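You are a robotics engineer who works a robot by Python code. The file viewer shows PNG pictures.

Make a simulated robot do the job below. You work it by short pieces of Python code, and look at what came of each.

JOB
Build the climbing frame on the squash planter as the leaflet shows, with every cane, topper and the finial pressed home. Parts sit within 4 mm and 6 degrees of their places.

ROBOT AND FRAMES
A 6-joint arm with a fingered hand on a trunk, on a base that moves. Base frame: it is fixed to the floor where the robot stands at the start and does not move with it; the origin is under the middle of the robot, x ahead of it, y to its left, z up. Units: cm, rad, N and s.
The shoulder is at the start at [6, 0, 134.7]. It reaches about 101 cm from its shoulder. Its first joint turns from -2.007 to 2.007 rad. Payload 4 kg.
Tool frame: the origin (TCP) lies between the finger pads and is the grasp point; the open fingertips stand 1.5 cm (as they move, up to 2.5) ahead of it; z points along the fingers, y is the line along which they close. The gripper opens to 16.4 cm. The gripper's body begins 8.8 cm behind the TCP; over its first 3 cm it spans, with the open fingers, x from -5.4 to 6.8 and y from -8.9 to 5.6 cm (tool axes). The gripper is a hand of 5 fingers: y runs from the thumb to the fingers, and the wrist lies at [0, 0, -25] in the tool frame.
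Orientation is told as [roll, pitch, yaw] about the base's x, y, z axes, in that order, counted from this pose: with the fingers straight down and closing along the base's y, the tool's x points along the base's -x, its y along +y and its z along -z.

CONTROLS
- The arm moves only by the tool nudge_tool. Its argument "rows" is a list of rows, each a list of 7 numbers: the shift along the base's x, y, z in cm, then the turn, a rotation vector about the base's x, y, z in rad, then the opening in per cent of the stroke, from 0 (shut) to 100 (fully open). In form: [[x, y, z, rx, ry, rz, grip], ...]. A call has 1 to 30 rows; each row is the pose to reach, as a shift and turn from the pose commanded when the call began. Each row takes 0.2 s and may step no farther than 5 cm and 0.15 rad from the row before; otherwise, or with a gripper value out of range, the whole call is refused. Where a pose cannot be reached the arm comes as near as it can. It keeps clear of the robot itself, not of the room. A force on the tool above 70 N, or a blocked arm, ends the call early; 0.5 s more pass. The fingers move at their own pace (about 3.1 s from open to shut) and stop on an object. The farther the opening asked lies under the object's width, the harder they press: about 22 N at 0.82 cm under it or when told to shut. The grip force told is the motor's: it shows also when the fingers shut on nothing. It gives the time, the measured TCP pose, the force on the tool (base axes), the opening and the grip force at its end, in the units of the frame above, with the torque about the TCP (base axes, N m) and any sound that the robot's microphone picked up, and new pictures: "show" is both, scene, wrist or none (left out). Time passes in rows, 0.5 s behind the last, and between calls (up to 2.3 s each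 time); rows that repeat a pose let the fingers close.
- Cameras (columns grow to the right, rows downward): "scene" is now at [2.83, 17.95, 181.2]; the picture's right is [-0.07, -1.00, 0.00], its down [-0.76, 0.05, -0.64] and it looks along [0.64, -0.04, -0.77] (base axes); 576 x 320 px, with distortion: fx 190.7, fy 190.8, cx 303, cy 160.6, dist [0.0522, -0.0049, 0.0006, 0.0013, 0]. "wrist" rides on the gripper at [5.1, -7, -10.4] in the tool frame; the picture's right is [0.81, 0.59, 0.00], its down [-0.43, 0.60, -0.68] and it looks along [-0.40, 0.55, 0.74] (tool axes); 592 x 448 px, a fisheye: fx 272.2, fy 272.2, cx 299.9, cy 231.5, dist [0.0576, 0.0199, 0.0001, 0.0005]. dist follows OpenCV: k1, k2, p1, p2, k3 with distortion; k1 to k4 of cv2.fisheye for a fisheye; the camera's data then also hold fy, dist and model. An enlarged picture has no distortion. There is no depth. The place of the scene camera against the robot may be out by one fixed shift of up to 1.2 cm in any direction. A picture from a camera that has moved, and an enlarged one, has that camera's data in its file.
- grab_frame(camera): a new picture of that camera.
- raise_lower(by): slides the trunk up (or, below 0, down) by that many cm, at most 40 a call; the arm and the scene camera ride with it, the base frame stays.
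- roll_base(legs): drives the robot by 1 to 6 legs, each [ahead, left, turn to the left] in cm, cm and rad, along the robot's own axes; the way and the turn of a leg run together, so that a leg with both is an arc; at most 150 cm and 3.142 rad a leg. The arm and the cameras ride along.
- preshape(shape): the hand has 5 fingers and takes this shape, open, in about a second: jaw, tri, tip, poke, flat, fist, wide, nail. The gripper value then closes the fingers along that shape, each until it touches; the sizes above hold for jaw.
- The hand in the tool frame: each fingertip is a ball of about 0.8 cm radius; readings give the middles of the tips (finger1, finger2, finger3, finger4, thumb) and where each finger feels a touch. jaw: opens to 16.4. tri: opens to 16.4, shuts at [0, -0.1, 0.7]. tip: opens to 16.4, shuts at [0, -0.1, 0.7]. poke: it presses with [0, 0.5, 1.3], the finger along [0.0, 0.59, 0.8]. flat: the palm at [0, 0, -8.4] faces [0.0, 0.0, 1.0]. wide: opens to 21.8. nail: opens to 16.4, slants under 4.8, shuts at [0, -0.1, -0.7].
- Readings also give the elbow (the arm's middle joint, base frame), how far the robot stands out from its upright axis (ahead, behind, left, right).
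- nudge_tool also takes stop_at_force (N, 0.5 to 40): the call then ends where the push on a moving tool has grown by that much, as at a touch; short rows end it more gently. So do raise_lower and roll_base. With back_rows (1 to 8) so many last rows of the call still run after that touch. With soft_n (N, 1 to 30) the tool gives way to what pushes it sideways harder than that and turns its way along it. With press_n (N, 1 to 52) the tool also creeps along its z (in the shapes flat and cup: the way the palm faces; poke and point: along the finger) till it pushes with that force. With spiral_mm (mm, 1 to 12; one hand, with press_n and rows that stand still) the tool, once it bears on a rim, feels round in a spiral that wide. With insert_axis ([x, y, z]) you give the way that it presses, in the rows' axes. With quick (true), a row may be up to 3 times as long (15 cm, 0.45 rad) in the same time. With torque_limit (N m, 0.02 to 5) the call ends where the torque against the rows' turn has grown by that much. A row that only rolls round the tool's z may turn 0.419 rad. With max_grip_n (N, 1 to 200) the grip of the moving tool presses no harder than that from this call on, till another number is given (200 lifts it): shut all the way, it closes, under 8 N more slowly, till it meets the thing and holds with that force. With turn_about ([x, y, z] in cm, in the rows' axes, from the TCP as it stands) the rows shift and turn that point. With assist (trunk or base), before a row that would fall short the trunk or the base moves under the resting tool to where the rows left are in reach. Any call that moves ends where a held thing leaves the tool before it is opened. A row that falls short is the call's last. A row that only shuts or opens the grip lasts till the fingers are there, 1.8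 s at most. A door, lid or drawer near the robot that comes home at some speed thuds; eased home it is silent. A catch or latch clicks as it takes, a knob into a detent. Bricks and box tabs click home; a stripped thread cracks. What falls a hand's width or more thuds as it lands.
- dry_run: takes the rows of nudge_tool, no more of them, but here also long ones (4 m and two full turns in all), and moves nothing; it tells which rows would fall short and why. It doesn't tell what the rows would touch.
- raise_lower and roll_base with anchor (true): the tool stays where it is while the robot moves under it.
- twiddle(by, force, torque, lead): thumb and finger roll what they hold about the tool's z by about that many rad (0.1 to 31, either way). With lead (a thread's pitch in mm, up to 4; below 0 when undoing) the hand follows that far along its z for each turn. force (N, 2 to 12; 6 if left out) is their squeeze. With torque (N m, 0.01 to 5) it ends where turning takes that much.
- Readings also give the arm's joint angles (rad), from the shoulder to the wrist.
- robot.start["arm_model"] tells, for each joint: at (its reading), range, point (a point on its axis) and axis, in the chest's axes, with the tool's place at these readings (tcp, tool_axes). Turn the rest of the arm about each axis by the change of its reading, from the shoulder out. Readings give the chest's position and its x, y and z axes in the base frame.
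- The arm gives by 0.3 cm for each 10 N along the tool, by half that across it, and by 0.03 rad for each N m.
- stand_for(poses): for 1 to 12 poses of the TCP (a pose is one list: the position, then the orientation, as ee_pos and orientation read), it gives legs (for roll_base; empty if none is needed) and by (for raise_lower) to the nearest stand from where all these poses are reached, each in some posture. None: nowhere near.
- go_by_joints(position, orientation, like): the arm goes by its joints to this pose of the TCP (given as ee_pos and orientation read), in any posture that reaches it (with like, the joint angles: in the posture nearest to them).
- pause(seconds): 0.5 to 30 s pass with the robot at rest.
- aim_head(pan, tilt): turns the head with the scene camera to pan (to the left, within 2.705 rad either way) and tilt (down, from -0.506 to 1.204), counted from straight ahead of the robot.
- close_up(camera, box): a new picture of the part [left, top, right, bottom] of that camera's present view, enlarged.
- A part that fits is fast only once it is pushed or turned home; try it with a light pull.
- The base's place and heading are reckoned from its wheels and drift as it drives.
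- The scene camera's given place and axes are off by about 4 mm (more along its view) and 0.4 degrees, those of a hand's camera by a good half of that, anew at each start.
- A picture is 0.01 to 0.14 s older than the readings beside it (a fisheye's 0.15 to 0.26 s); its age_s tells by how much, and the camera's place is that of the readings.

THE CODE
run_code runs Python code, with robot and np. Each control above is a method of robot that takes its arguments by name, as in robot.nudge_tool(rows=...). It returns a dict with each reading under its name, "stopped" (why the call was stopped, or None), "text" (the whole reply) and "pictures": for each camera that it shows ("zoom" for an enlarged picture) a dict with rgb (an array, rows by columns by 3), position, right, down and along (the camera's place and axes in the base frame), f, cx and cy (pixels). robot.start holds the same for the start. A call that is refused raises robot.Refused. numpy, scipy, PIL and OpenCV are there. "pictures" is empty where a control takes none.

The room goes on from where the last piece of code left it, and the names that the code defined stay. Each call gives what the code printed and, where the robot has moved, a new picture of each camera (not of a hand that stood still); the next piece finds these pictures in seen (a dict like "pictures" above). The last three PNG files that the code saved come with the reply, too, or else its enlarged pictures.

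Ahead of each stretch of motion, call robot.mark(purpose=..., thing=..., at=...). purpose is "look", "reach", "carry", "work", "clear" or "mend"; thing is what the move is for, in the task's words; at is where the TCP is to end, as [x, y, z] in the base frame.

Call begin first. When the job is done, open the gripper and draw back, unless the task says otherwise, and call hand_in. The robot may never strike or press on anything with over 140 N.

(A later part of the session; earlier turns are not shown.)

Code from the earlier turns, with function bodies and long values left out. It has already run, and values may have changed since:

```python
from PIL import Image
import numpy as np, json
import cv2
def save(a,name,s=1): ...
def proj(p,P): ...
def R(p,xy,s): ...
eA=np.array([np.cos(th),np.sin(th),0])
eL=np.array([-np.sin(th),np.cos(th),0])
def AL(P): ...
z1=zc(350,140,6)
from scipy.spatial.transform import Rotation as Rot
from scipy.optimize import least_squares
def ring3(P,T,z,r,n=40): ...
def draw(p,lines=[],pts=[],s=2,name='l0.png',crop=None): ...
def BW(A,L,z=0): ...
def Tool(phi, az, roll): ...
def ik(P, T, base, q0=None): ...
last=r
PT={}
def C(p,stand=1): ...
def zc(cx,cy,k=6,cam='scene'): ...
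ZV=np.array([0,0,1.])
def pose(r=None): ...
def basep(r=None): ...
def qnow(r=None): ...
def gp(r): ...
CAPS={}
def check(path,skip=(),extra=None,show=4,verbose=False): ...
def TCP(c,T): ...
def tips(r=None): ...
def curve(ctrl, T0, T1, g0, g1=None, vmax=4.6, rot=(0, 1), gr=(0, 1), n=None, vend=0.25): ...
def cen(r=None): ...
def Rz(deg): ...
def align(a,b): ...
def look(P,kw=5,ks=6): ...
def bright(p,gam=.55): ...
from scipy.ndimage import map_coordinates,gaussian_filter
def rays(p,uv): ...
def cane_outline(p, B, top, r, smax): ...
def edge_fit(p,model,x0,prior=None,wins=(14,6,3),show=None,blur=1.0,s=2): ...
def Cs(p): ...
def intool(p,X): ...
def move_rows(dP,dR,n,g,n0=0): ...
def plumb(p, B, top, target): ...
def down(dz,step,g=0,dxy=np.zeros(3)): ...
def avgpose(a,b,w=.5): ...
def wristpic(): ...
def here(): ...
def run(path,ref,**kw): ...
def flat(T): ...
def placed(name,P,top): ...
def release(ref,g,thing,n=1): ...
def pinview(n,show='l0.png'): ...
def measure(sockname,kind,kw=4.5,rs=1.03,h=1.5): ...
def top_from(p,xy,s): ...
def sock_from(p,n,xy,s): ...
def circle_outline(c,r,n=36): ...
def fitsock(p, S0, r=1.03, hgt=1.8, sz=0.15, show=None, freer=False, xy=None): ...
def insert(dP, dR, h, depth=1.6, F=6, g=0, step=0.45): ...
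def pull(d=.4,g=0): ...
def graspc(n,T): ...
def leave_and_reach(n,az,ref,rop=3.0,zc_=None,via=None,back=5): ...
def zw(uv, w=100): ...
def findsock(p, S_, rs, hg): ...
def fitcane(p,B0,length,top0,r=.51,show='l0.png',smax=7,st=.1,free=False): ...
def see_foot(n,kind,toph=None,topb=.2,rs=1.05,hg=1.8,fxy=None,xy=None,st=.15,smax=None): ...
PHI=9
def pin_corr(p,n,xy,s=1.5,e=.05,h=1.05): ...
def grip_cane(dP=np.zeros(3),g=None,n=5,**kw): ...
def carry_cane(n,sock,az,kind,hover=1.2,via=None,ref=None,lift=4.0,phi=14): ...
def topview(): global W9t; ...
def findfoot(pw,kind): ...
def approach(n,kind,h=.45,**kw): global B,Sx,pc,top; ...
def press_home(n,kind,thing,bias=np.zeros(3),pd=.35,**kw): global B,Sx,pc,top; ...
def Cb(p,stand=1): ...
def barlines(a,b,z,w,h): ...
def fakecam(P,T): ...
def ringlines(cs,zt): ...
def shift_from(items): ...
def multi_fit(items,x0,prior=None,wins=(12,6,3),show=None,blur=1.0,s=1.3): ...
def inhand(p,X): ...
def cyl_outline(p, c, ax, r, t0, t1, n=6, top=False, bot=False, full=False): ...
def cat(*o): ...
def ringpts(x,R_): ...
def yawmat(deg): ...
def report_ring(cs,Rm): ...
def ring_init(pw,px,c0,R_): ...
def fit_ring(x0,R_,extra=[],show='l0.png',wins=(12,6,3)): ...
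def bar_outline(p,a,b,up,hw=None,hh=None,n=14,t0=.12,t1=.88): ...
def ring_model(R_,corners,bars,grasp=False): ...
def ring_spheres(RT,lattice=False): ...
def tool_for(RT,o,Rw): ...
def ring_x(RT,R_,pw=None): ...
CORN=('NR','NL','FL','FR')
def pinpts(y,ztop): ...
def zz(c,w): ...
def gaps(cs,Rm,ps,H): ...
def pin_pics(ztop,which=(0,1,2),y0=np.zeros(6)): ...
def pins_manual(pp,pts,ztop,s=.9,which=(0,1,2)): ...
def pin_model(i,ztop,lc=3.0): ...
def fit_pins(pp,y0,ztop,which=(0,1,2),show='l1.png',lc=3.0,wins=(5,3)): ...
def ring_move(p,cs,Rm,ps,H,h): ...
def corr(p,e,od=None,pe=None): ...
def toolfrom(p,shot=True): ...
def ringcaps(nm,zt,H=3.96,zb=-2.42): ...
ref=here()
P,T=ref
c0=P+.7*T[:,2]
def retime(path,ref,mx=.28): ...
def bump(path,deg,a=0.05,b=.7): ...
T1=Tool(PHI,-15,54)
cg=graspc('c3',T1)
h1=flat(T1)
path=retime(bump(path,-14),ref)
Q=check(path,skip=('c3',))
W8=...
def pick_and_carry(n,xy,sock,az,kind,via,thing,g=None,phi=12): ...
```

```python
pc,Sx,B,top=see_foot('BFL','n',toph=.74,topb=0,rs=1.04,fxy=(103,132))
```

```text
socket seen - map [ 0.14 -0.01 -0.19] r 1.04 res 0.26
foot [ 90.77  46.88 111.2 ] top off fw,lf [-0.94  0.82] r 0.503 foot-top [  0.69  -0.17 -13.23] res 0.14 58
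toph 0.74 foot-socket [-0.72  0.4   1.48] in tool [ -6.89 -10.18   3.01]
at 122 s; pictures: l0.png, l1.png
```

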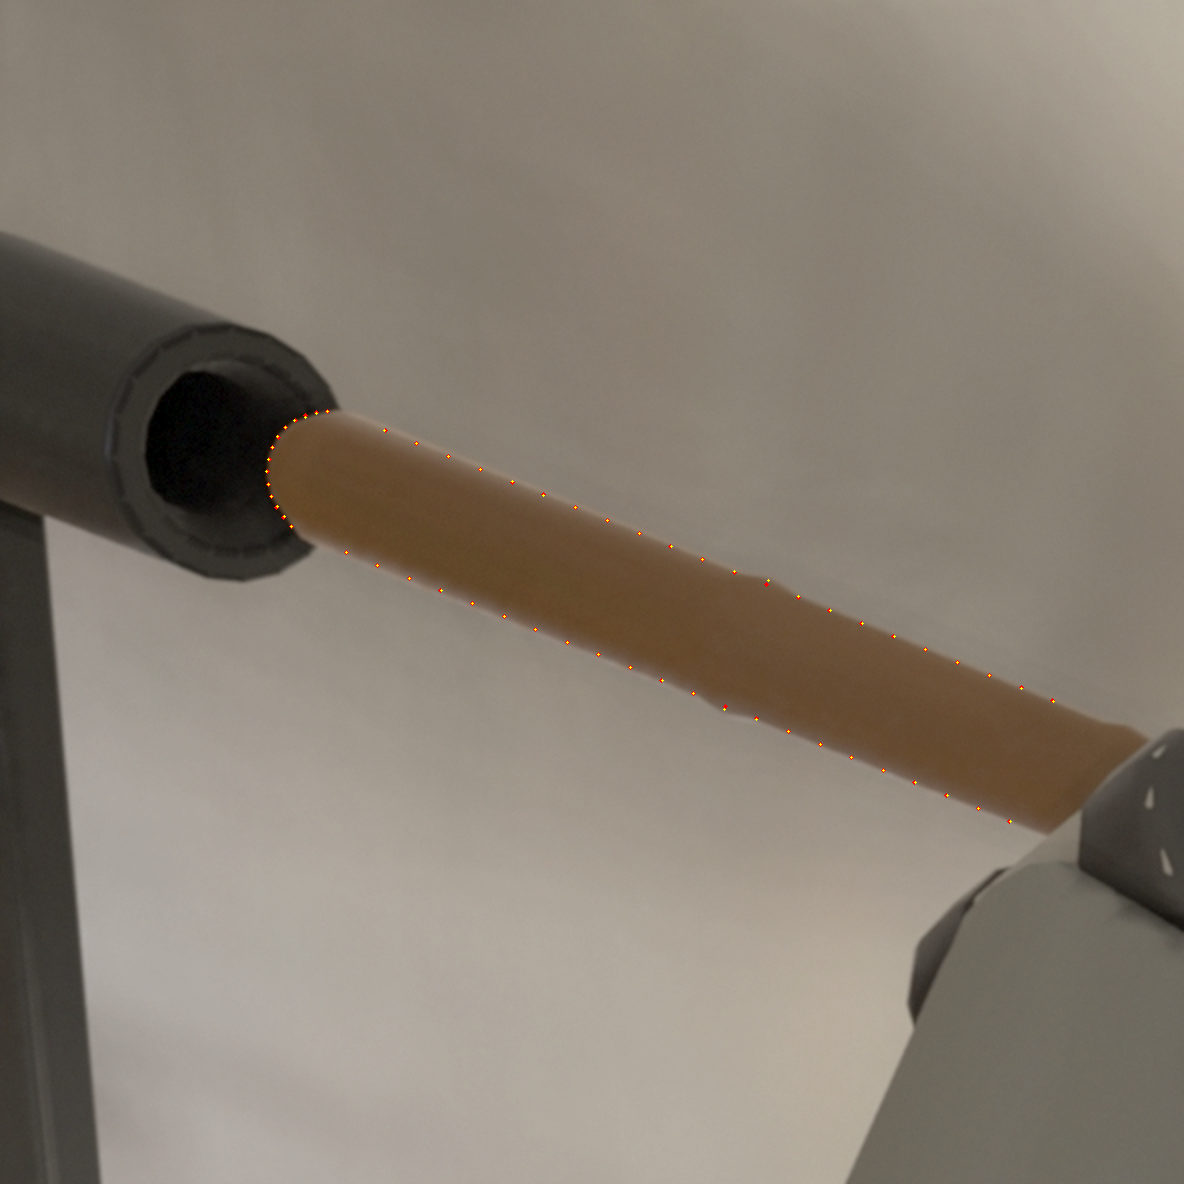

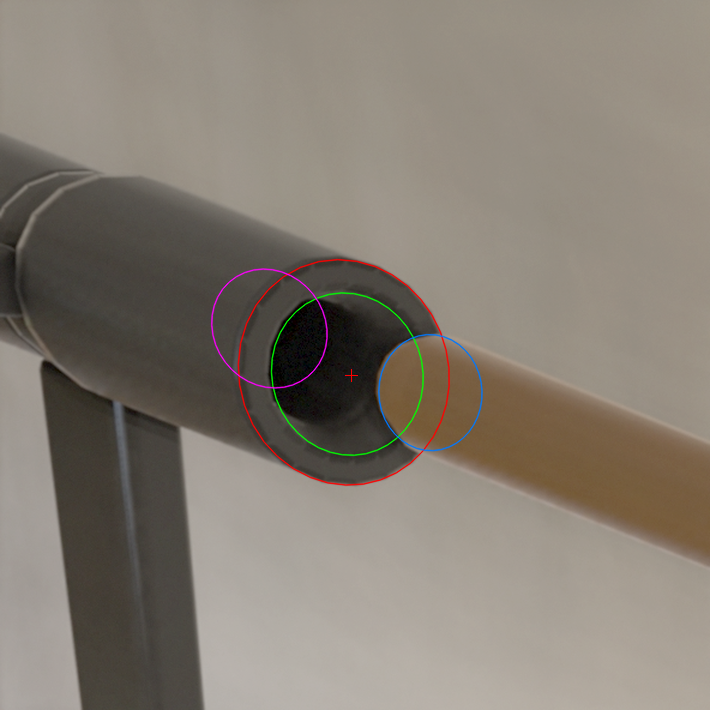

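```python
def rob(r,c=1.5): return np.sign(r)*c*np.sqrt(np.log1p((r/c)**2)+1e-12)
def multi_fit(items,x0,prior=None,wins=(12,6,3),show=None,blur=1.0,s=1.3,sig=.8,mask=True):
    ims=[np.stack([gaussian_filter((p['rgb'][...,c]/255.)**.6,blur) for c in range(3)],-1) for p,m in items];x=np.array(x0,float)
    for win in wins:
        E=[]
        for (p,model),im in zip(items,ims):
            H,W=im.shape[:2];X,N=model(x,p);uv=proj(p,X);n2=proj(p,X+.01*N)-uv;n2/=np.linalg.norm(n2,axis=1)[:,None]+1e-9
            t=np.arange(-win,win+.01,.25);pts=uv[:,None]+t[None,:,None]*n2[:,None]
            pr=np.stack([map_coordinates(im[...,c],[pts[...,1],pts[...,0]],order=1,mode='nearest') for c in range(3)],-1)
            dg=np.gradient(pr,axis=1);ch=dg-dg.mean(-1,keepdims=True);gm=np.sqrt((dg**2).sum(-1)+8*(ch**2).sum(-1))
            k=(gm*np.exp(-.5*(t/win)**2)).argmax(1);e=uv+t[k][:,None]*n2
            ok=(uv[:,0]>3)&(uv[:,0]<W-4)&(uv[:,1]>3)&(uv[:,1]<H-4)&(gm.max(1)>.003)
            if mask: ok&=~inhand(p,X)
            E.append((e,n2,ok))
        def raw(y): return np.concatenate([((proj(p,m(y,p)[0])-e)*n2).sum(1)[ok] for (p,m),(e,n2,ok) in zip(items,E)])
        f=lambda y:np.r_[rob(raw(y),max(1.2,win/4))/sig,prior(y) if prior else []]
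        x=least_squares(f,x,x_scale='jac').x
    n=sum(k.sum() for _,_,k in E);res=float(np.median(np.abs(raw(x))))
    if show:
        out=[]
        for (p,m),(e,n2,ok) in zip(items,E):
            H,W=p['rgb'].shape[:2];img=np.array(Image.fromarray(bright(p,.6)['rgb']).resize((int(W*s),int(H*s)),Image.LANCZOS))
            for a in proj(p,m(x,p)[0])[ok]: cv2.circle(img,tuple(np.round((a+.5)*s-.5).astype(int).tolist()),2,(255,0,0),-1)
            for a in e[ok]: cv2.circle(img,tuple(np.round((a+.5)*s-.5).astype(int).tolist()),1,(255,255,0),-1)
            out.append(img)
        Hm=max(a.shape[0] for a in out);out=[np.pad(a,((0,Hm-a.shape[0]),(0,0),(0,0))) for a in out]
        Image.fromarray(np.vstack([np.hstack(out[:2]),np.hstack(out[2:])]) if len(out)==4 else np.hstack(out)).save(show)
    return x,res,int(n)
def edge_fit(p,model,x0,prior=None,wins=(14,6,3),show=None,blur=1.0,s=1.3):
    return multi_fit([(p,lambda x,q:model(x))],x0,prior,wins,show,blur,s,sig=1.5)
pc,Sx,B,top=see_foot('BFL','n',toph=.74,topb=0,rs=1.04,fxy=(103,132))
approach('BFL','n',toph=.74,topb=0,rs=1.04,fxy=(103,132))
```

```text
socket seen - map [ 0.1   0.   -0.15] r 1.04 res 0.3
foot [ 90.73  46.9  111.2 ] top off fw,lf [0.17 0.01] r 0.513 foot-top [ -0.62   0.34 -13.23] res 0.29 58
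toph 0.74 foot-socket [-0.72  0.41  1.45] in tool [ -6.87 -10.2    2.98]
move [ 0.13 -0.08 -1.01] 3.1
t 122.3 stopped None tipsC [ 91.44  46.39 122.57] F(A,L,z) [-0.08 -0.4   0.  ] w 1.73 gf 12.4 q [-0.81  0.81  1.34  1.02 -0.66 -0.21]
    touch: [[0.41, -0.03, 0.82], [0.51, 0.72, 0.48], [-0.19, 0.56, 0.8], [-1.04, -0.57, 1.08], [-0.25, -1.18, 0.75]]
    joints allow a turn about the tool's z of: [3.142, -2.793]
socket seen - map [ 0.11  0.05 -0.18] r 1.04 res 0.26
foot [ 91.49  46.52 109.9 ] top off fw,lf [0.2  0.02] r 0.515 foot-top [ -0.04  -0.01 -13.25] res 0.26 58
toph 0.74 foot-socket [ 0.03 -0.02  0.18] in tool [ -6.92 -10.17   3.01]
at 122 s; pictures: scene, wrist, l0.png, l1.png
```

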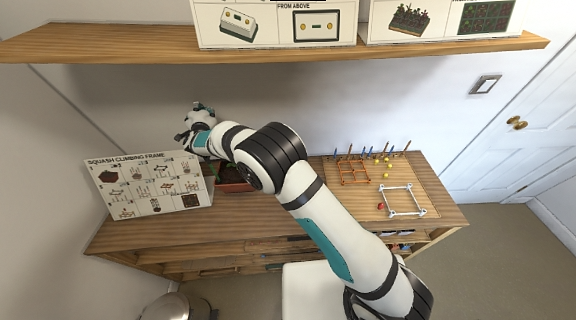

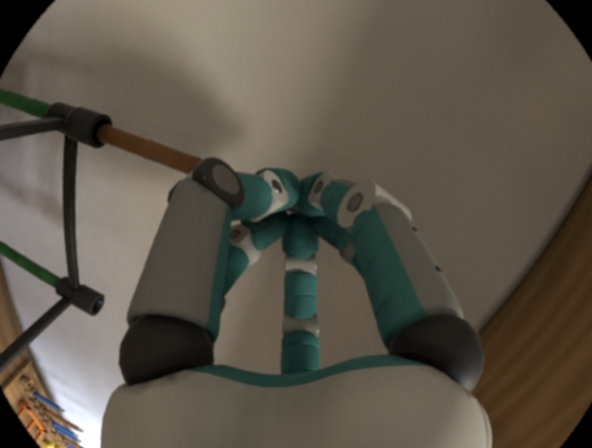

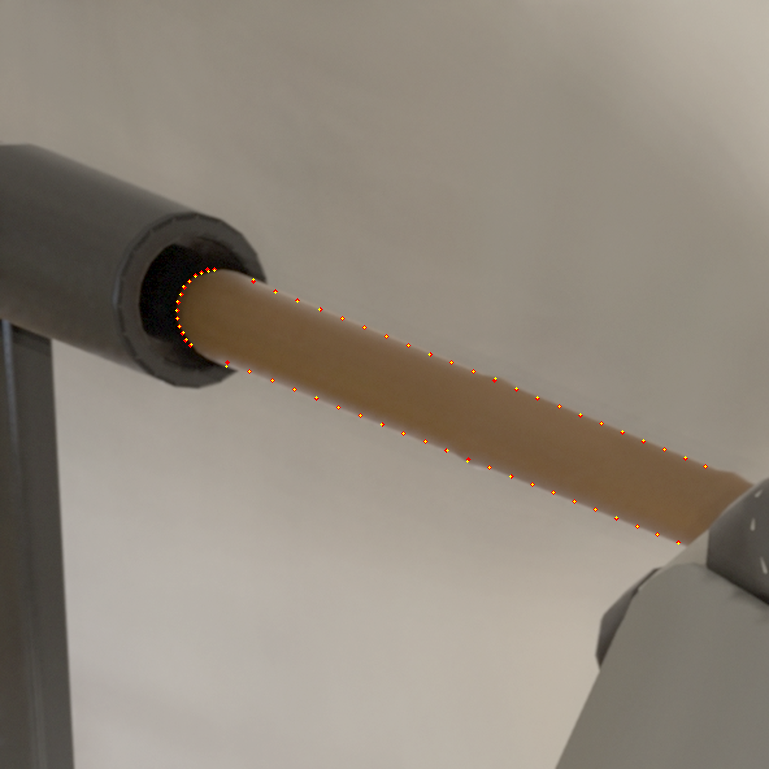

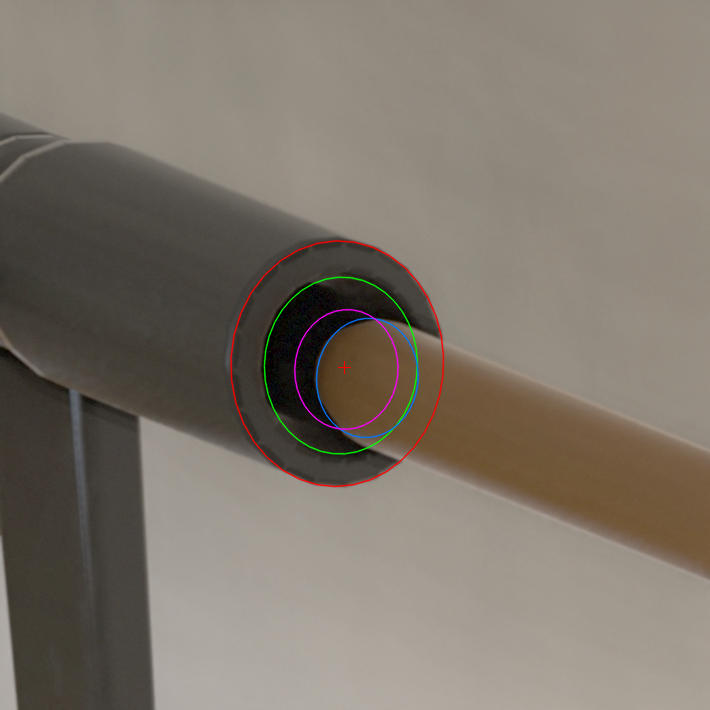

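```python
def press_home(n,kind,thing,bias=np.zeros(3),F=7,**kw):
    global pc,Sx,B,top
    d=Sx-B+bias;h=-d[2];robot.mark(purpose='work',thing=thing,at=(pose()[0]-(h+1.7)*ZV).tolist())
    ok=insert(np.r_[d[:2],-max(0,h-.3)],np.eye(3),min(h,.3),F=F);tips()
    if not ok: pc,Sx,B,top=see_foot(n,kind,**kw)
    return ok
print(press_home('BFL','n','brown cane',toph=.74,topb=0,rs=1.04,fxy=(103,132)))
p=zw((95,135),110);save(bright(p)['rgb'],'l0.png',1.5)
```

```text
t 124.5 stopped stopped in row 8: the force on the tool changed by as much as was asked; the commanded pose now lies on the row's line, as far along as the tool got tipsC [ 91.58  46.53 120.55] F(A,L,z) [0.98 0.2  1.  ] w 1.68 gf 12.9 q [-0.81  0.85  1.33  0.99 -0.67 -0.16]
    touch: [[0.44, 0.11, 0.82], [0.49, 0.84, 0.63], [-0.2, 0.62, 0.72], [-1.08, -0.43, 1.21], [-0.32, -1.28, 0.97]]
    joints allow a turn about the tool's z of: [3.142, -2.793]
    heard: snap
    stopped in row 8: the force on the tool changed by as much as was asked; the commanded pose now lies on the row's line, as far along as the tool got
depth about 1.84
r [0.81 1.43 0.92 1.4  1.45] rel(A,L,z) [array([-0.24,  0.74,  0.25]), array([ 0.01, -0.03,  1.45]), array([ 0.24, -0.86,  0.23]), array([-0.19, -1.06, -0.94]), array([-0.61,  0.67, -1.16])]
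True
at 125 s; pictures: scene, wrist, l0.png
```

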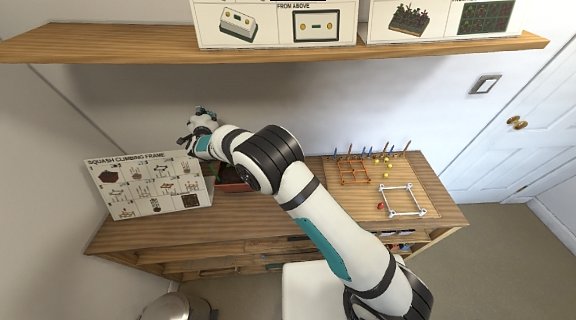

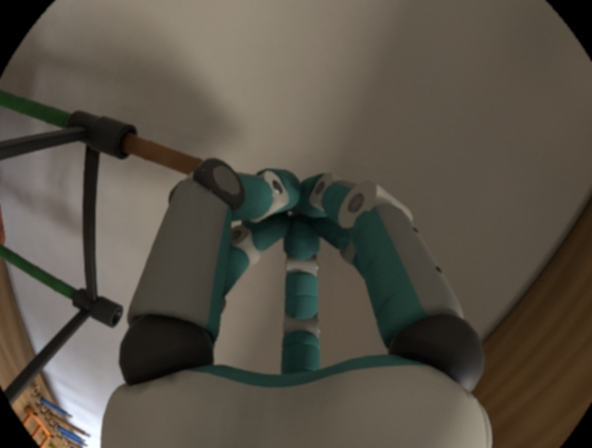

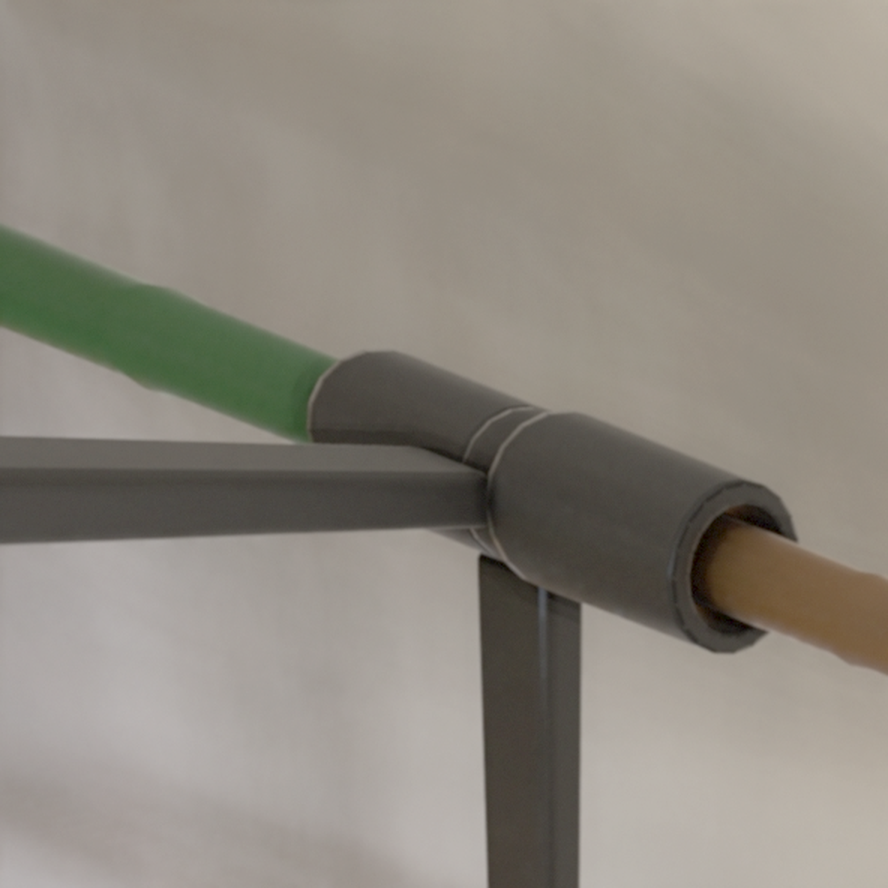

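```python
import inspect
print(here())
print({k:np.round(AL(v),2) for k,v in PT.items()})
```

```text
(array([ 61.99,  80.86, 120.68]), array([[-0.46,  0.47,  0.75],
       [ 0.69, -0.34,  0.64],
       [ 0.56,  0.81, -0.17]]))
{'FL': array([91.35, 46.49, 93.01]), 'FR': array([91.13, 32.11, 93.02]), 'NL': array([76.98, 46.71, 93.01]), 'NR': array([76.76, 32.33, 93.01]), 'bE': array([ 72.43, -11.92,  86.7 ]), 'bF': array([ 72.69, -26.29,  86.7 ]), 'bG': array([ 58.32, -26.56,  86.7 ]), 'bH': array([ 58.06, -12.19,  86.7 ]), 'c1': array([ 93.66, -10.4 ,  99.17]), 'c10': array([ 93.41, -47.16,  93.2 ]), 'c11': array([ 93.44, -51.31,  99.17]), 'c12': array([ 93.48, -55.4 ,  96.16]), 'c2': array([ 93.63, -14.46,  93.2 ]), 'c3': array([ 93.64, -18.55,  96.16]), 'c4': array([ 93.59, -22.64,  96.18]), 'c5': array([ 93.55, -26.75,  99.17]), 'c6': array([ 93.51, -30.83,  93.2 ]), 'c7': array([ 93.52, -34.91,  93.2 ]), 'c8': array([ 93.47, -39.02,  99.16]), 'c9': array([ 93.48, -43.11,  96.16]), 'fin': array([ 61.15, -30.91,  87.92]), 'oC': array([ 83.46, -23.22,  85.57]), 'oFL': array([ 90.63, -16.02,  85.57]), 'oFR': array([ 90.65, -30.4 ,  85.57]), 'oNL': array([ 76.26, -16.04,  85.56]), 'oNR': array([ 76.27, -30.41,  85.56]), 'wA': array([ 71.31, -34.83,  86.7 ]), 'wB': array([ 71.18, -49.19,  86.7 ]), 'wC': array([ 56.8 , -49.06,  86.7 ]), 'wD': array([ 56.94, -34.69,  86.7 ]), 'y1': array([ 79.24, -40.15,  84.94]), 'y2': array([ 85.3 , -44.66,  84.94]), 'y3': array([ 90.16, -44.46,  84.95]), 'y4': array([ 89.29, -38.49,  84.94]), 'k1': array([ 93.66, -10.36,  84.83]), 'k2': array([ 93.64, -14.46,  84.83]), 'k3': array([ 93.62, -18.55,  84.83]), 'k4': array([ 93.59, -22.65,  84.83]), 'k5': array([ 93.56, -26.74,  84.83]), 'k6': array([ 93.5 , -30.83,  84.83]), 'k7': array([ 93.52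, -34.89,  84.82]), 'BNR': array([ 76.76,  32.33, 109.9 ]), 'BNL': array([ 76.98,  46.71, 109.9 ]), 'BFL': array([ 91.35,  46.49, 109.9 ]), 'BFR': array([ 91.13,  32.11, 109.9 ])}
at 125 s; pictures: none, as the robot has not moved
```

```python
print(CAPS.keys());print(qnow())
```

```text
dict_keys(['c2', 'c4', 'c6', 'c7', 'c9', 'c10', 'c12', 'y1', 'y2', 'y3', 'y4', 'fin', 'wA', 'wbar0', 'wB', 'wbar1', 'wC', 'wbar2', 'wD', 'wbar3', 'oFL', 'obar0', 'oFR', 'obar1', 'oNR', 'obar2', 'oNL', 'obar3', 'leafedge', 'leafedge2', 'gFL', 'gFR', 'gNL', 'gNR', 'R1NR', 'R1bar0', 'R1NL', 'R1bar1', 'R1FL', 'R1bar2', 'R1FR', 'R1bar3'])
[-0.81  0.85  1.33  0.99 -0.67 -0.16]
at 125 s; pictures: none, as the robot has not moved
```

```python
placed('nFL',PT['BFL'],121.4)
ref=here()
path=leave_and_reach('c4',-10,ref,rop=3.0,via=[BW(84,30,121),BW(82,5,110)])
print(len(retime(path,ref)))
```

```text
rows 21 max dq 0.14 ik err 0.0 min|q5| 0.7 q end [ 0.24  1.1   1.79 -0.07 -1.16  0.65] clear [('nFL', (1.2, 0)), ('wall', (3.4, 20)), ('c2', (4.5, 20)), ('c6', (4.9, 20))]
21
at 125 s; pictures: none, as the robot has not moved
```

```python
release(here(),gp(3.0),'brown cane')
ref=here()
path=leave_and_reach('c4',-10,ref,rop=3.0,via=[BW(84,30,121),BW(82,5,110)])
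robot.mark(purpose='reach',thing='brown cane',at=path[-1][0].tolist())
run(path,ref)
W8=pinview('c4')
z1=zc(225,150,5);save(z1,'l1.png')
```

```text
t 126.2 stopped None tipsC [ 91.61  46.36 120.36] F(A,L,z) [-0.35 -0.27 -0.5 ] w 4.42 gf 0.0 q [-0.81  0.85  1.34  0.99 -0.67 -0.17]
    mean force: [-0.36, 0.11, 0.99]
    joints allow a turn about the tool's z of: [3.142, -2.793]
rows 21 max dq 0.14 ik err 0.0 min|q5| 0.7 q end [ 0.24  1.1   1.8  -0.07 -1.16  0.65] clear [('nFL', (1.1, 0)), ('wall', (3.4, 20)), ('c2', (4.5, 20)), ('c6', (4.9, 20))]
t 131.4 stopped None tipsC [ 93.47 -22.53  95.37] F(A,L,z) [-0.76 -0.19 -0.9 ] w 4.39 gf 0.1 q [ 0.24  1.09  1.81 -0.07 -1.16  0.64]
    joints allow a turn about the tool's z of: [2.269, -3.491]
Traceback (most recent call last):
  File "code84", line 7, in <module>
    z1=zc(225,150,5);save(z1,'l1.png')
                     ~~~~^^^^^^^^^^^^^
  File "code2", line 6, in save
    im=Image.fromarray(np.ascontiguousarray(a).astype(np.uint8))
                       ~~~~~~~~~~~~~~~~~~~~~~~~~~~~~~^^^^^^^^^^
TypeError: int() argument must be a string, a bytes-like object or a real number, not 'dict'
at 131 s; pictures: scene, wrist, l0.png
```

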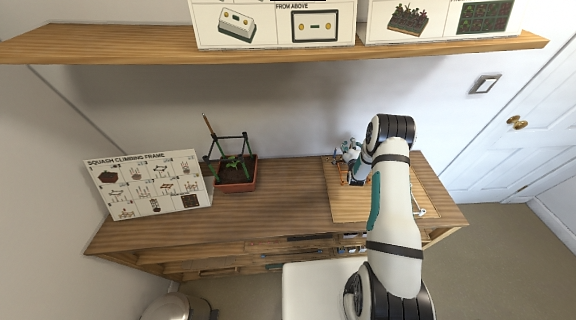

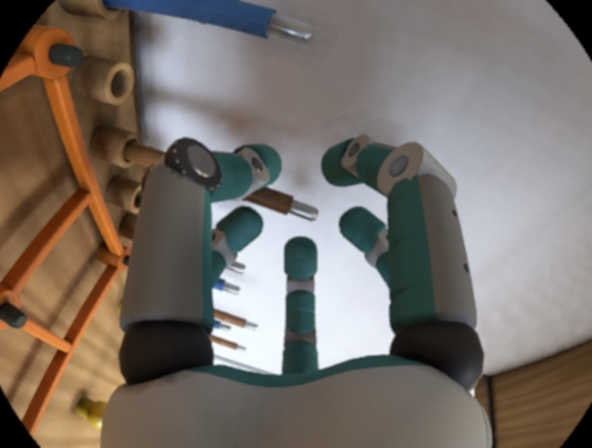

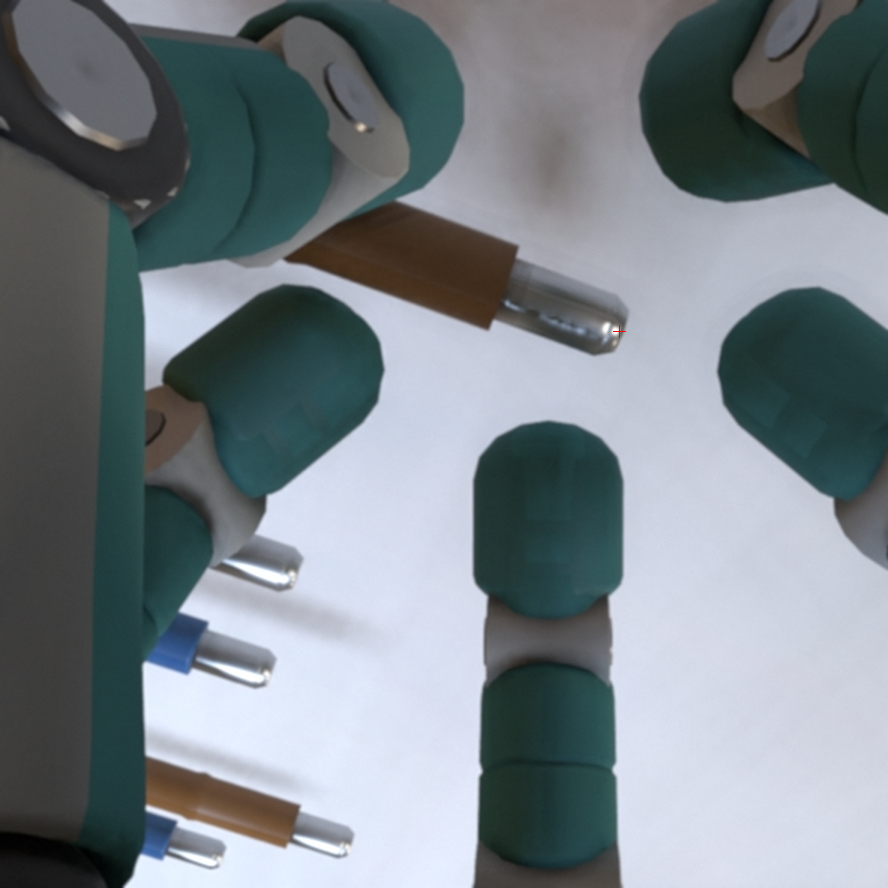

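```python
z1=zc(225,150,5);draw(Cs(z1),[[PT['B'+n],PT['B'+n]+11.5*ZV] for n in ('FL',)],[PT['B'+n] for n in ('FL','FR','NL','NR')],1.5,'l1.png')
print(pin_corr(W8,'c4',(620,331),e=.1))
```

```text
pin from centre [ 0.1  -0.04  0.92] corr [ 0.   -0.02 -0.13]
[ 0.01 -0.02 -0.13]
at 131 s; pictures: l1.png
```

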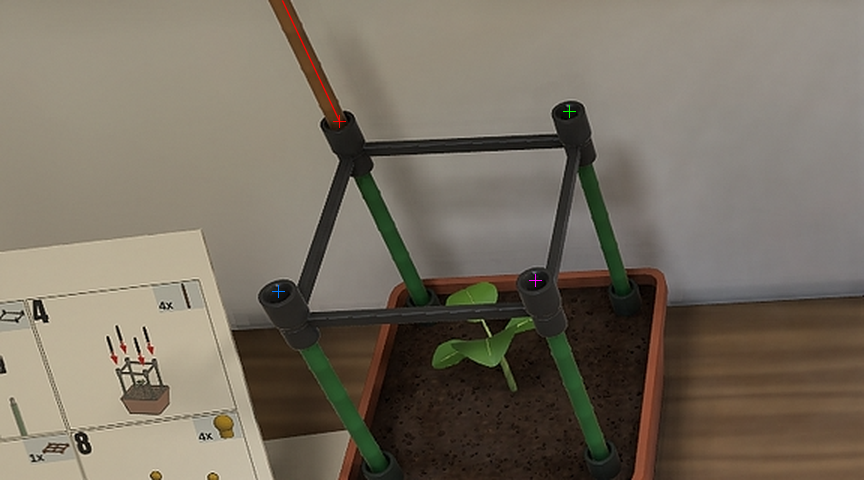

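```python
ok=pick_and_carry('c4',(620,331),'BFR',16,'n',[BW(87,2,119),BW(89.5,20,125.5),BW(91,30,126.3)],'brown cane',g=gp(3.0),phi=12)
if ok: pc,Sx,B,top=see_foot('BFR','n',toph=.74,topb=0,rs=1.04,fxy=(103,132))
```

```text
pin from centre [ 0.1  -0.04  0.92] corr [ 0.   -0.02 -0.13]
rows 16 max dq 0.21 ik err 0.0 min|q5| 0.56 q end [-0.63  0.55  1.74  0.65 -0.6   0.15] clear [('R1FR', (0.8, 15)), ('R1bar2', (3.2, 15)), ('R1bar3', (3.2, 15)), ('gFR', (3.5, 15)), ('c2', (4.5, 2))]
t 133.8 stopped None tipsC [ 93.43 -22.48  95.49] F(A,L,z) [ 0.4  -0.08  4.1 ] w 1.64 gf 11.7 q [ 0.24  1.09  1.8  -0.07 -1.17  0.64]
    mean force: [-0.01, -0.22, 1.8]
    touch: [[0.44, -0.11, 0.78], [0.55, 0.74, 0.69], [-0.33, 0.37, 0.84], [-1.09, -0.37, 1.07], [-0.13, -1.12, 1.06]]
    joints allow a turn about the tool's z of: [2.269, -3.491]
r [0.71 1.41 0.71 1.56 1.46] rel(A,L,z) [array([-0.13,  0.71,  0.23]), array([-0.04,  0.03,  1.44]), array([-0.42, -0.64,  0.1 ]), array([-0.69, -1.01, -1.02]), array([-0.22,  0.84, -1.19])]
t 136.7 stopped stopped in row 13: the held thing left the tool; the commanded pose is now the measured one tipsC [ 87.57   4.48 119.62] F(A,L,z) [ 0.25  0.77 -0.5 ] w 1.44 gf 12.1 q [-0.24  0.35  2.23  0.2  -0.83  0.51]
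    touch: [-, [0.46, 0.59, 1.01], -, -, -]
    joints allow a turn about the tool's z of: [2.443, -3.491]
    stopped in row 13: the held thing left the tool; the commanded pose is now the measured one
r [0.71 1.   0.71 1.22 1.25] rel(A,L,z) [array([-0.3 ,  0.66,  0.23]), array([-0.23, -0.02,  1.06]), array([-0.24, -0.73,  0.12]), array([-0.59, -0.66, -0.95]), array([-0.57,  0.73, -0.91])]
Traceback (most recent call last):
  File "code86", line 2, in <module>
    if ok: pc,Sx,B,top=see_foot('BFR','n',toph=.74,topb=0,rs=1.04,fxy=(103,132))
                       ~~~~~~~~^^^^^^^^^^^^^^^^^^^^^^^^^^^^^^^^^^^^^^^^^^^^^^^^^
  File "code50", line 9, in see_foot
    S_=PT[n];pw=wristpic();us=proj(C(pw),S_);p=zw(us+[5,0],70);P,T=toolfrom(p)
                                               ~~^^^^^^^^^^^^^
  File "code49", line 4, in zw
    l=max(0,uv[0]-w/2);return zoom([l,max(0,uv[1]-w/2),min(592,uv[0]+w/2),uv[1]+w/2],'wrist')
                              ~~~~^^^^^^^^^^^^^^^^^^^^^^^^^^^^^^^^^^^^^^^^^^^^^^^^^^^^^^^^^^^
  File "code2", line 4, in zoom
    return robot.close_up(camera=cam,box=[float(b) for b in box])['pictures']['zoom']
           ~~~~~~~~~~~~~~^^^^^^^^^^^^^^^^^^^^^^^^^^^^^^^^^^^^^^^^
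Refused: -262.7619453333724 is not a number from 0 to 448
at 137 s; pictures: scene, wrist, l2.png
```

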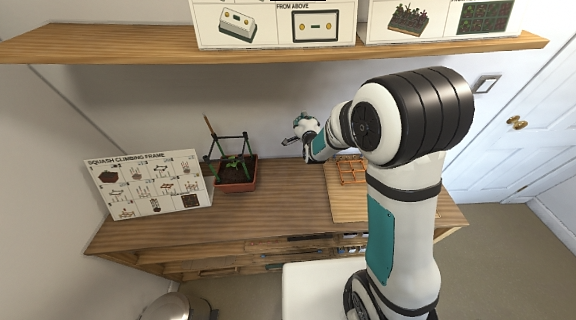

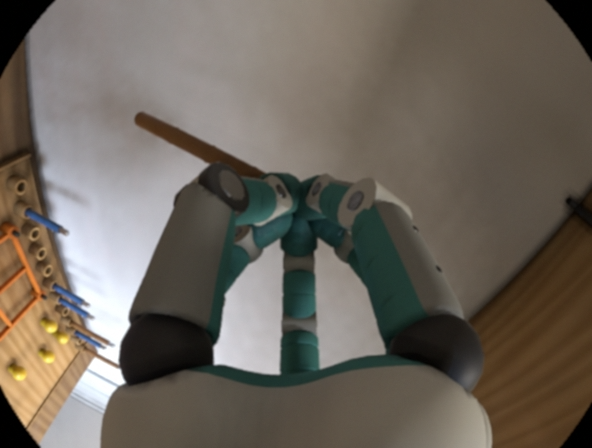

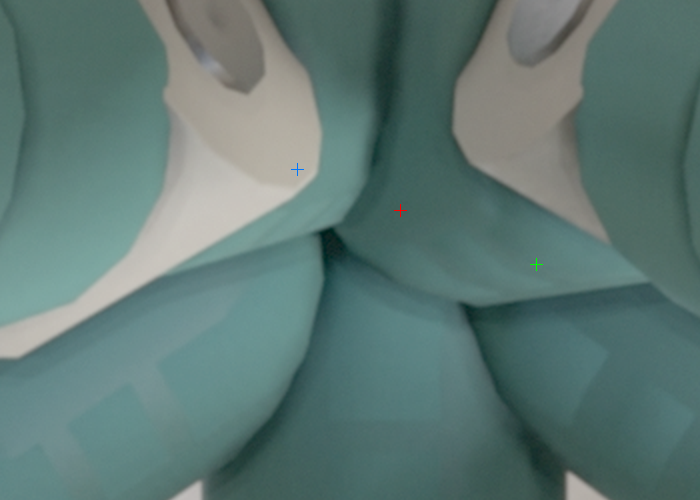

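```python
pw=robot.grab_frame(camera='wrist')['pictures']['wrist'];ps=robot.grab_frame(camera='scene')['pictures']['scene']
save(pw['rgb'],'l0.png',) 
z1=zc(290,160,3);draw(Cs(z1),[],[],1.6,'l1.png')
z2=zc(215,160,3,'wrist');draw(Cs(z2),[],[],1.3,'l2.png')
print(last['text'])
```

```text
t: 136.7
ee_pos: [76.52, 41.4, 119.75]
orientation: [1.341, 0.605, -1.171]
contact_force: [-0.1, 0.8, -0.5]
ft_torque: [0.0, -0.01, 0.03]
grip_width: 1.44
gripper_force: 12.1
shape: jaw
fingertips: [[0.66, -0.25, 0.42], [0.58, 0.81, 0.28], [-0.54, 0.46, 0.38], [-1.11, -0.51, 0.24], [0.06, -1.25, 0.37]]
touch: [-, [0.46, 0.59, 1.01], -, -, -]
joint angles: [-0.236, 0.346, 0.0, 2.229, 0.202, -0.826, 0.508]
elbow: [35.81, 12.9, 156.55]
joints allow a turn about the tool's z of: [2.443, -3.491]
trunk travel left (down, up): [-77.5, 21.5]
robot x, y, heading: [18.1, 0.7, 0.445]
stands out: [71.8, 33.8, 30.8, 30.8]
chest position: [18.4, 0.83, 124.6]
chest axes: [[0.9017, 0.4323, -0.0016], [-0.4323, 0.9017, -0.0003], [0.0013, 0.001, 1.0]]
head pan, tilt: [-0.07, 0.871]
stopped in row 13: the held thing left the tool; the commanded pose is now the measured one
at 140 s; pictures: l0.png, l1.png, l2.png
```

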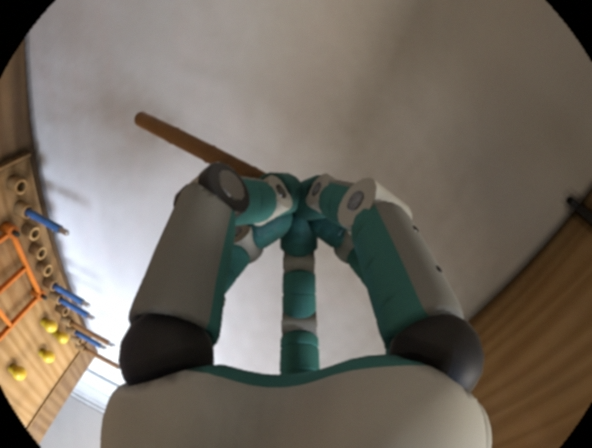

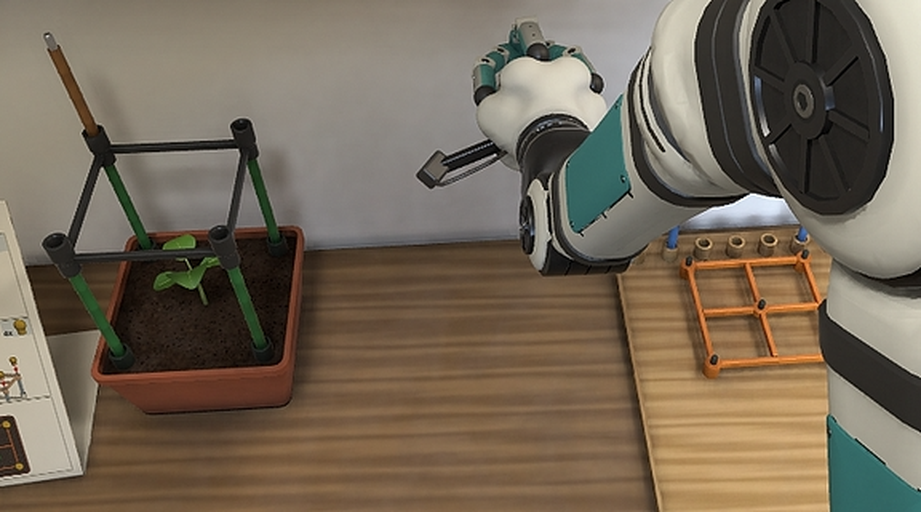

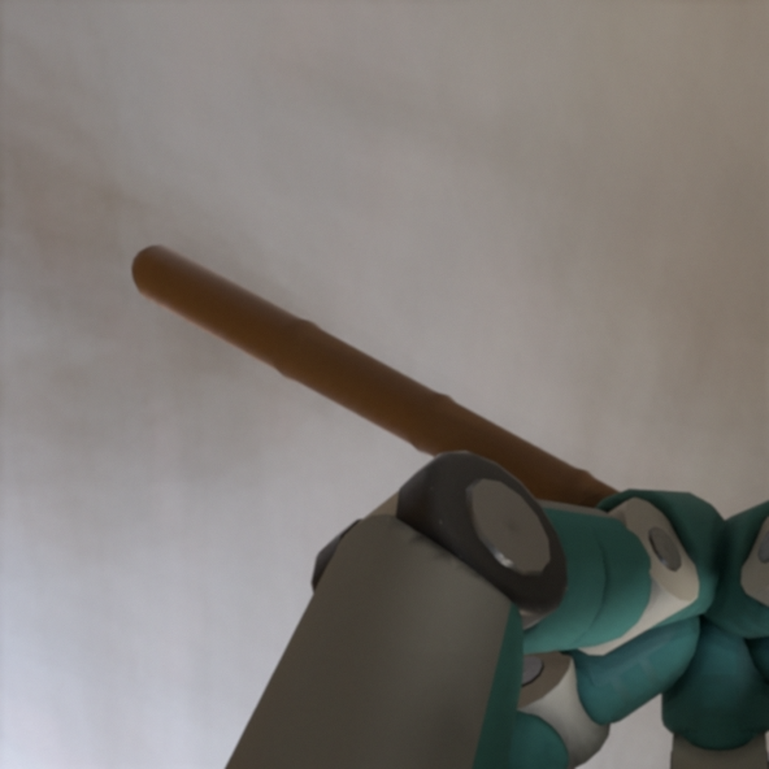

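```python
P,T=toolfrom(z2);c=P+.7*T[:,2];print(AL(c))
o,d=R(Cs(z2),(152,270),1.3)
for L_ in (11.5,12.5,13.25):
    b=(o-c)@d;B0=o+d*(-b+np.sqrt(b*b-((o-c)@(o-c)-L_**2)));print(L_,AL(B0),T.T@(B0-P))
z3=zc(285,200,6,'wrist');draw(bright(Cs(z3)),[],[],1.5,'l0.png')
z4=zc(305,130,6);draw(bright(Cs(z4)),[],[],1.6,'l1.png')
```

```text
[ 87.46   4.73 119.65]
11.5 [ 89.28   5.72 108.34] [-5.55 -9.25  4.69]
12.5 [ 90.39   5.23 107.5 ] [-6.39 -9.41  5.88]
13.25 [ 91.16   4.88 106.92] [-6.98 -9.52  6.72]
at 142 s; pictures: l0.png, l1.png
```

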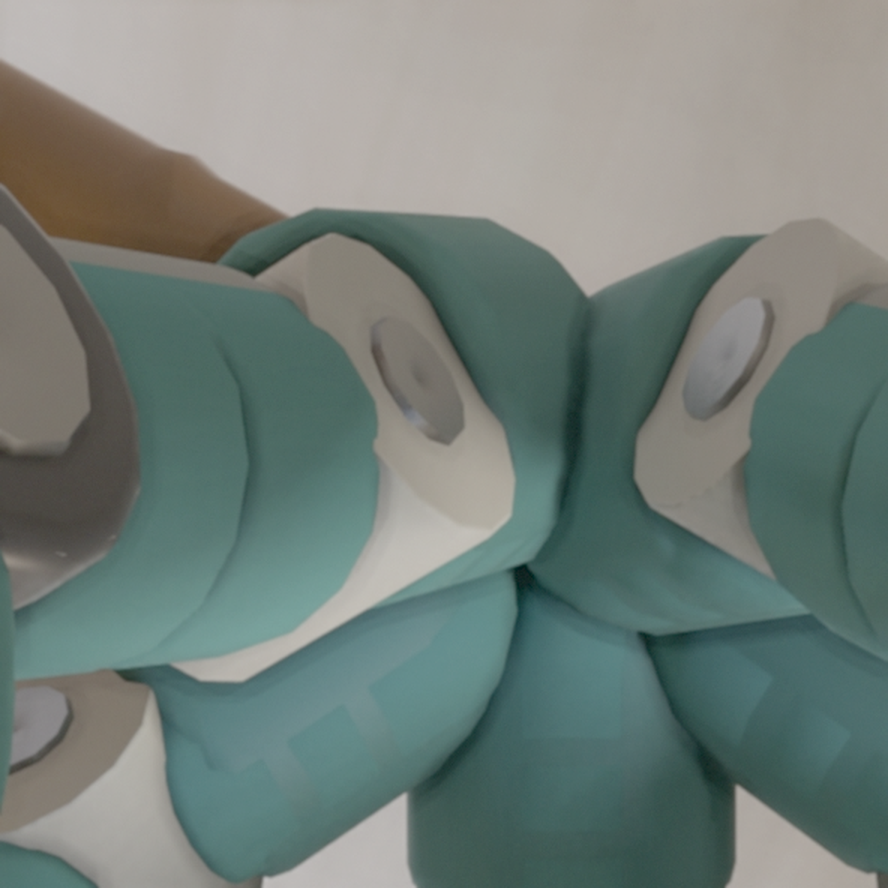

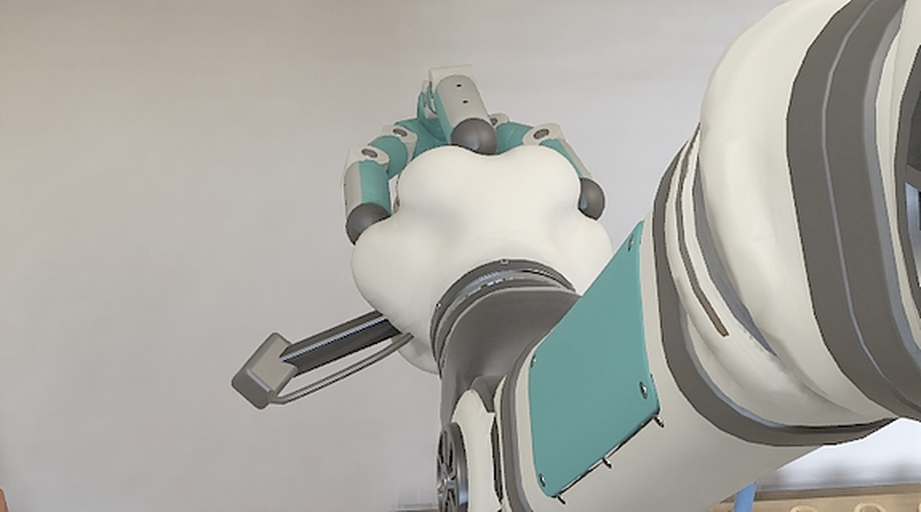

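```python
z5=zc(215,160,3,'wrist')
a=z2['rgb'].astype(np.float32)[150:330,60:300,2];b=z5['rgb'].astype(np.float32)[150:330,60:300,2]
print('shift',cv2.phaseCorrelate(a,b))
def fitfree(p,B0,top0,length=13.25,r=.51,sr=.01,st=.4,smax=7.5,show='l0.png'):
    q=Cs(p)
    m=lambda x:cane_outline(q,x[:3],x[3:6],x[6],smax)
    pr=lambda x:np.r_[(x[3:6]-top0)/st,(x[6]-r)/sr,(np.linalg.norm(x[:3]-x[3:6])-length)/.005]
    x,e,n=edge_fit(q,m,np.r_[B0,top0,r],pr,show=show)
    print('foot',AL(x[:3]),intool(p,x[:3]),'top',intool(p,x[3:6]),'r',x[6].round(3),'foot-top',AL(x[:3]-x[3:6]),'res',round(e,2),n);return x[:3],x[3:6]
P,T=toolfrom(z5);tp=P+T@np.array([.5,.5,1.5])
o,d=R(Cs(z5),(155,272),1.3);b=(o-tp)@d;B0=o+d*(-b+np.sqrt(b*b-((o-tp)@(o-tp)-13.25**2)))
Bx,tx=fitfree(z5,B0,tp)
Bt,tt=intool(z5,Bx),intool(z5,tx)
ref=here();P,T=ref
dR=align(T@(Bt-tt),-ZV);T1=dR@T
az1=np.degrees(np.arctan2(flat(T1)@eL,flat(T1)@eA));T1=Rot.from_rotvec(ZV*np.radians(0-az1)).as_matrix()@T1
print('tilt',np.degrees(np.linalg.norm(Rot.from_matrix(dR).as_rotvec())),'phi',np.degrees(np.arcsin(-T1[2,2])))
Pg=PT['k1']+2.5*ZV-T1@Bt;cg=Pg+.7*T1[:,2];c0=P+.7*T[:,2]
path=curve([c0,BW(88,0,108),BW(90,-7,cg[2]+1),cg],T,T1,0,vmax=2.2,rot=(0,.8))
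ex=np.array([np.r_[tt+(Bt-tt)*t,.55] for t in (.3,.5,.7,.85,1)])
Q=check(path,extra=ex)
if np.linalg.norm(Bt-np.array([-7,-9.5,6.7]))<2.5 and len(path)<=30:
    robot.mark(purpose='mend',thing='brown cane',at=Pg.tolist())
    run(path,ref);tips()
    z6=zc(200,160,3,'wrist');draw(Cs(z6),[],[PT['k1']],1.5,'l1.png')
```

```text
shift ((0.030816401900750634, -0.03517904510842129), 1.0128148345152537)
foot [ 90.9    4.99 107.21] [-6.73 -9.4   6.43] top [0.39 0.46 1.17] r 0.514 foot-top [  2.89   0.16 -12.93] res 0.25 54
tilt 12.60033372540173 phi 23.39282501673009
rows 15 max dq 0.04 ik err 0.0 min|q5| 0.78 q end [ 0.07  0.8   1.96 -0.09 -0.78  0.66] clear [('c2', (3.0, 14)), ('bench', (3.9, 14)), ('wall', (4.2, 14)), ('oFL', (5.3, 14))]
t 149.0 stopped None tipsC [ 93.02 -10.32 100.07] F(A,L,z) [-0.62 -0.37 -0.9 ] w 1.44 gf 11.9 q [ 0.07  0.8   1.97 -0.09 -0.79  0.66]
    touch: [-, [0.4, 0.48, 0.91], [-0.31, 0.31, 0.96], -, -]
    joints allow a turn about the tool's z of: [2.269, -3.665]
r [0.66 1.   0.71 1.22 1.25] rel(A,L,z) [array([-0.2 ,  0.63,  0.28]), array([ 0.01, -0.  ,  1.08]), array([-0.27, -0.71,  0.18]), array([-0.84, -0.6 , -0.8 ]), array([-0.69,  0.78, -0.77])]
at 149 s; pictures: scene, wrist, l0.png, l1.png
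```

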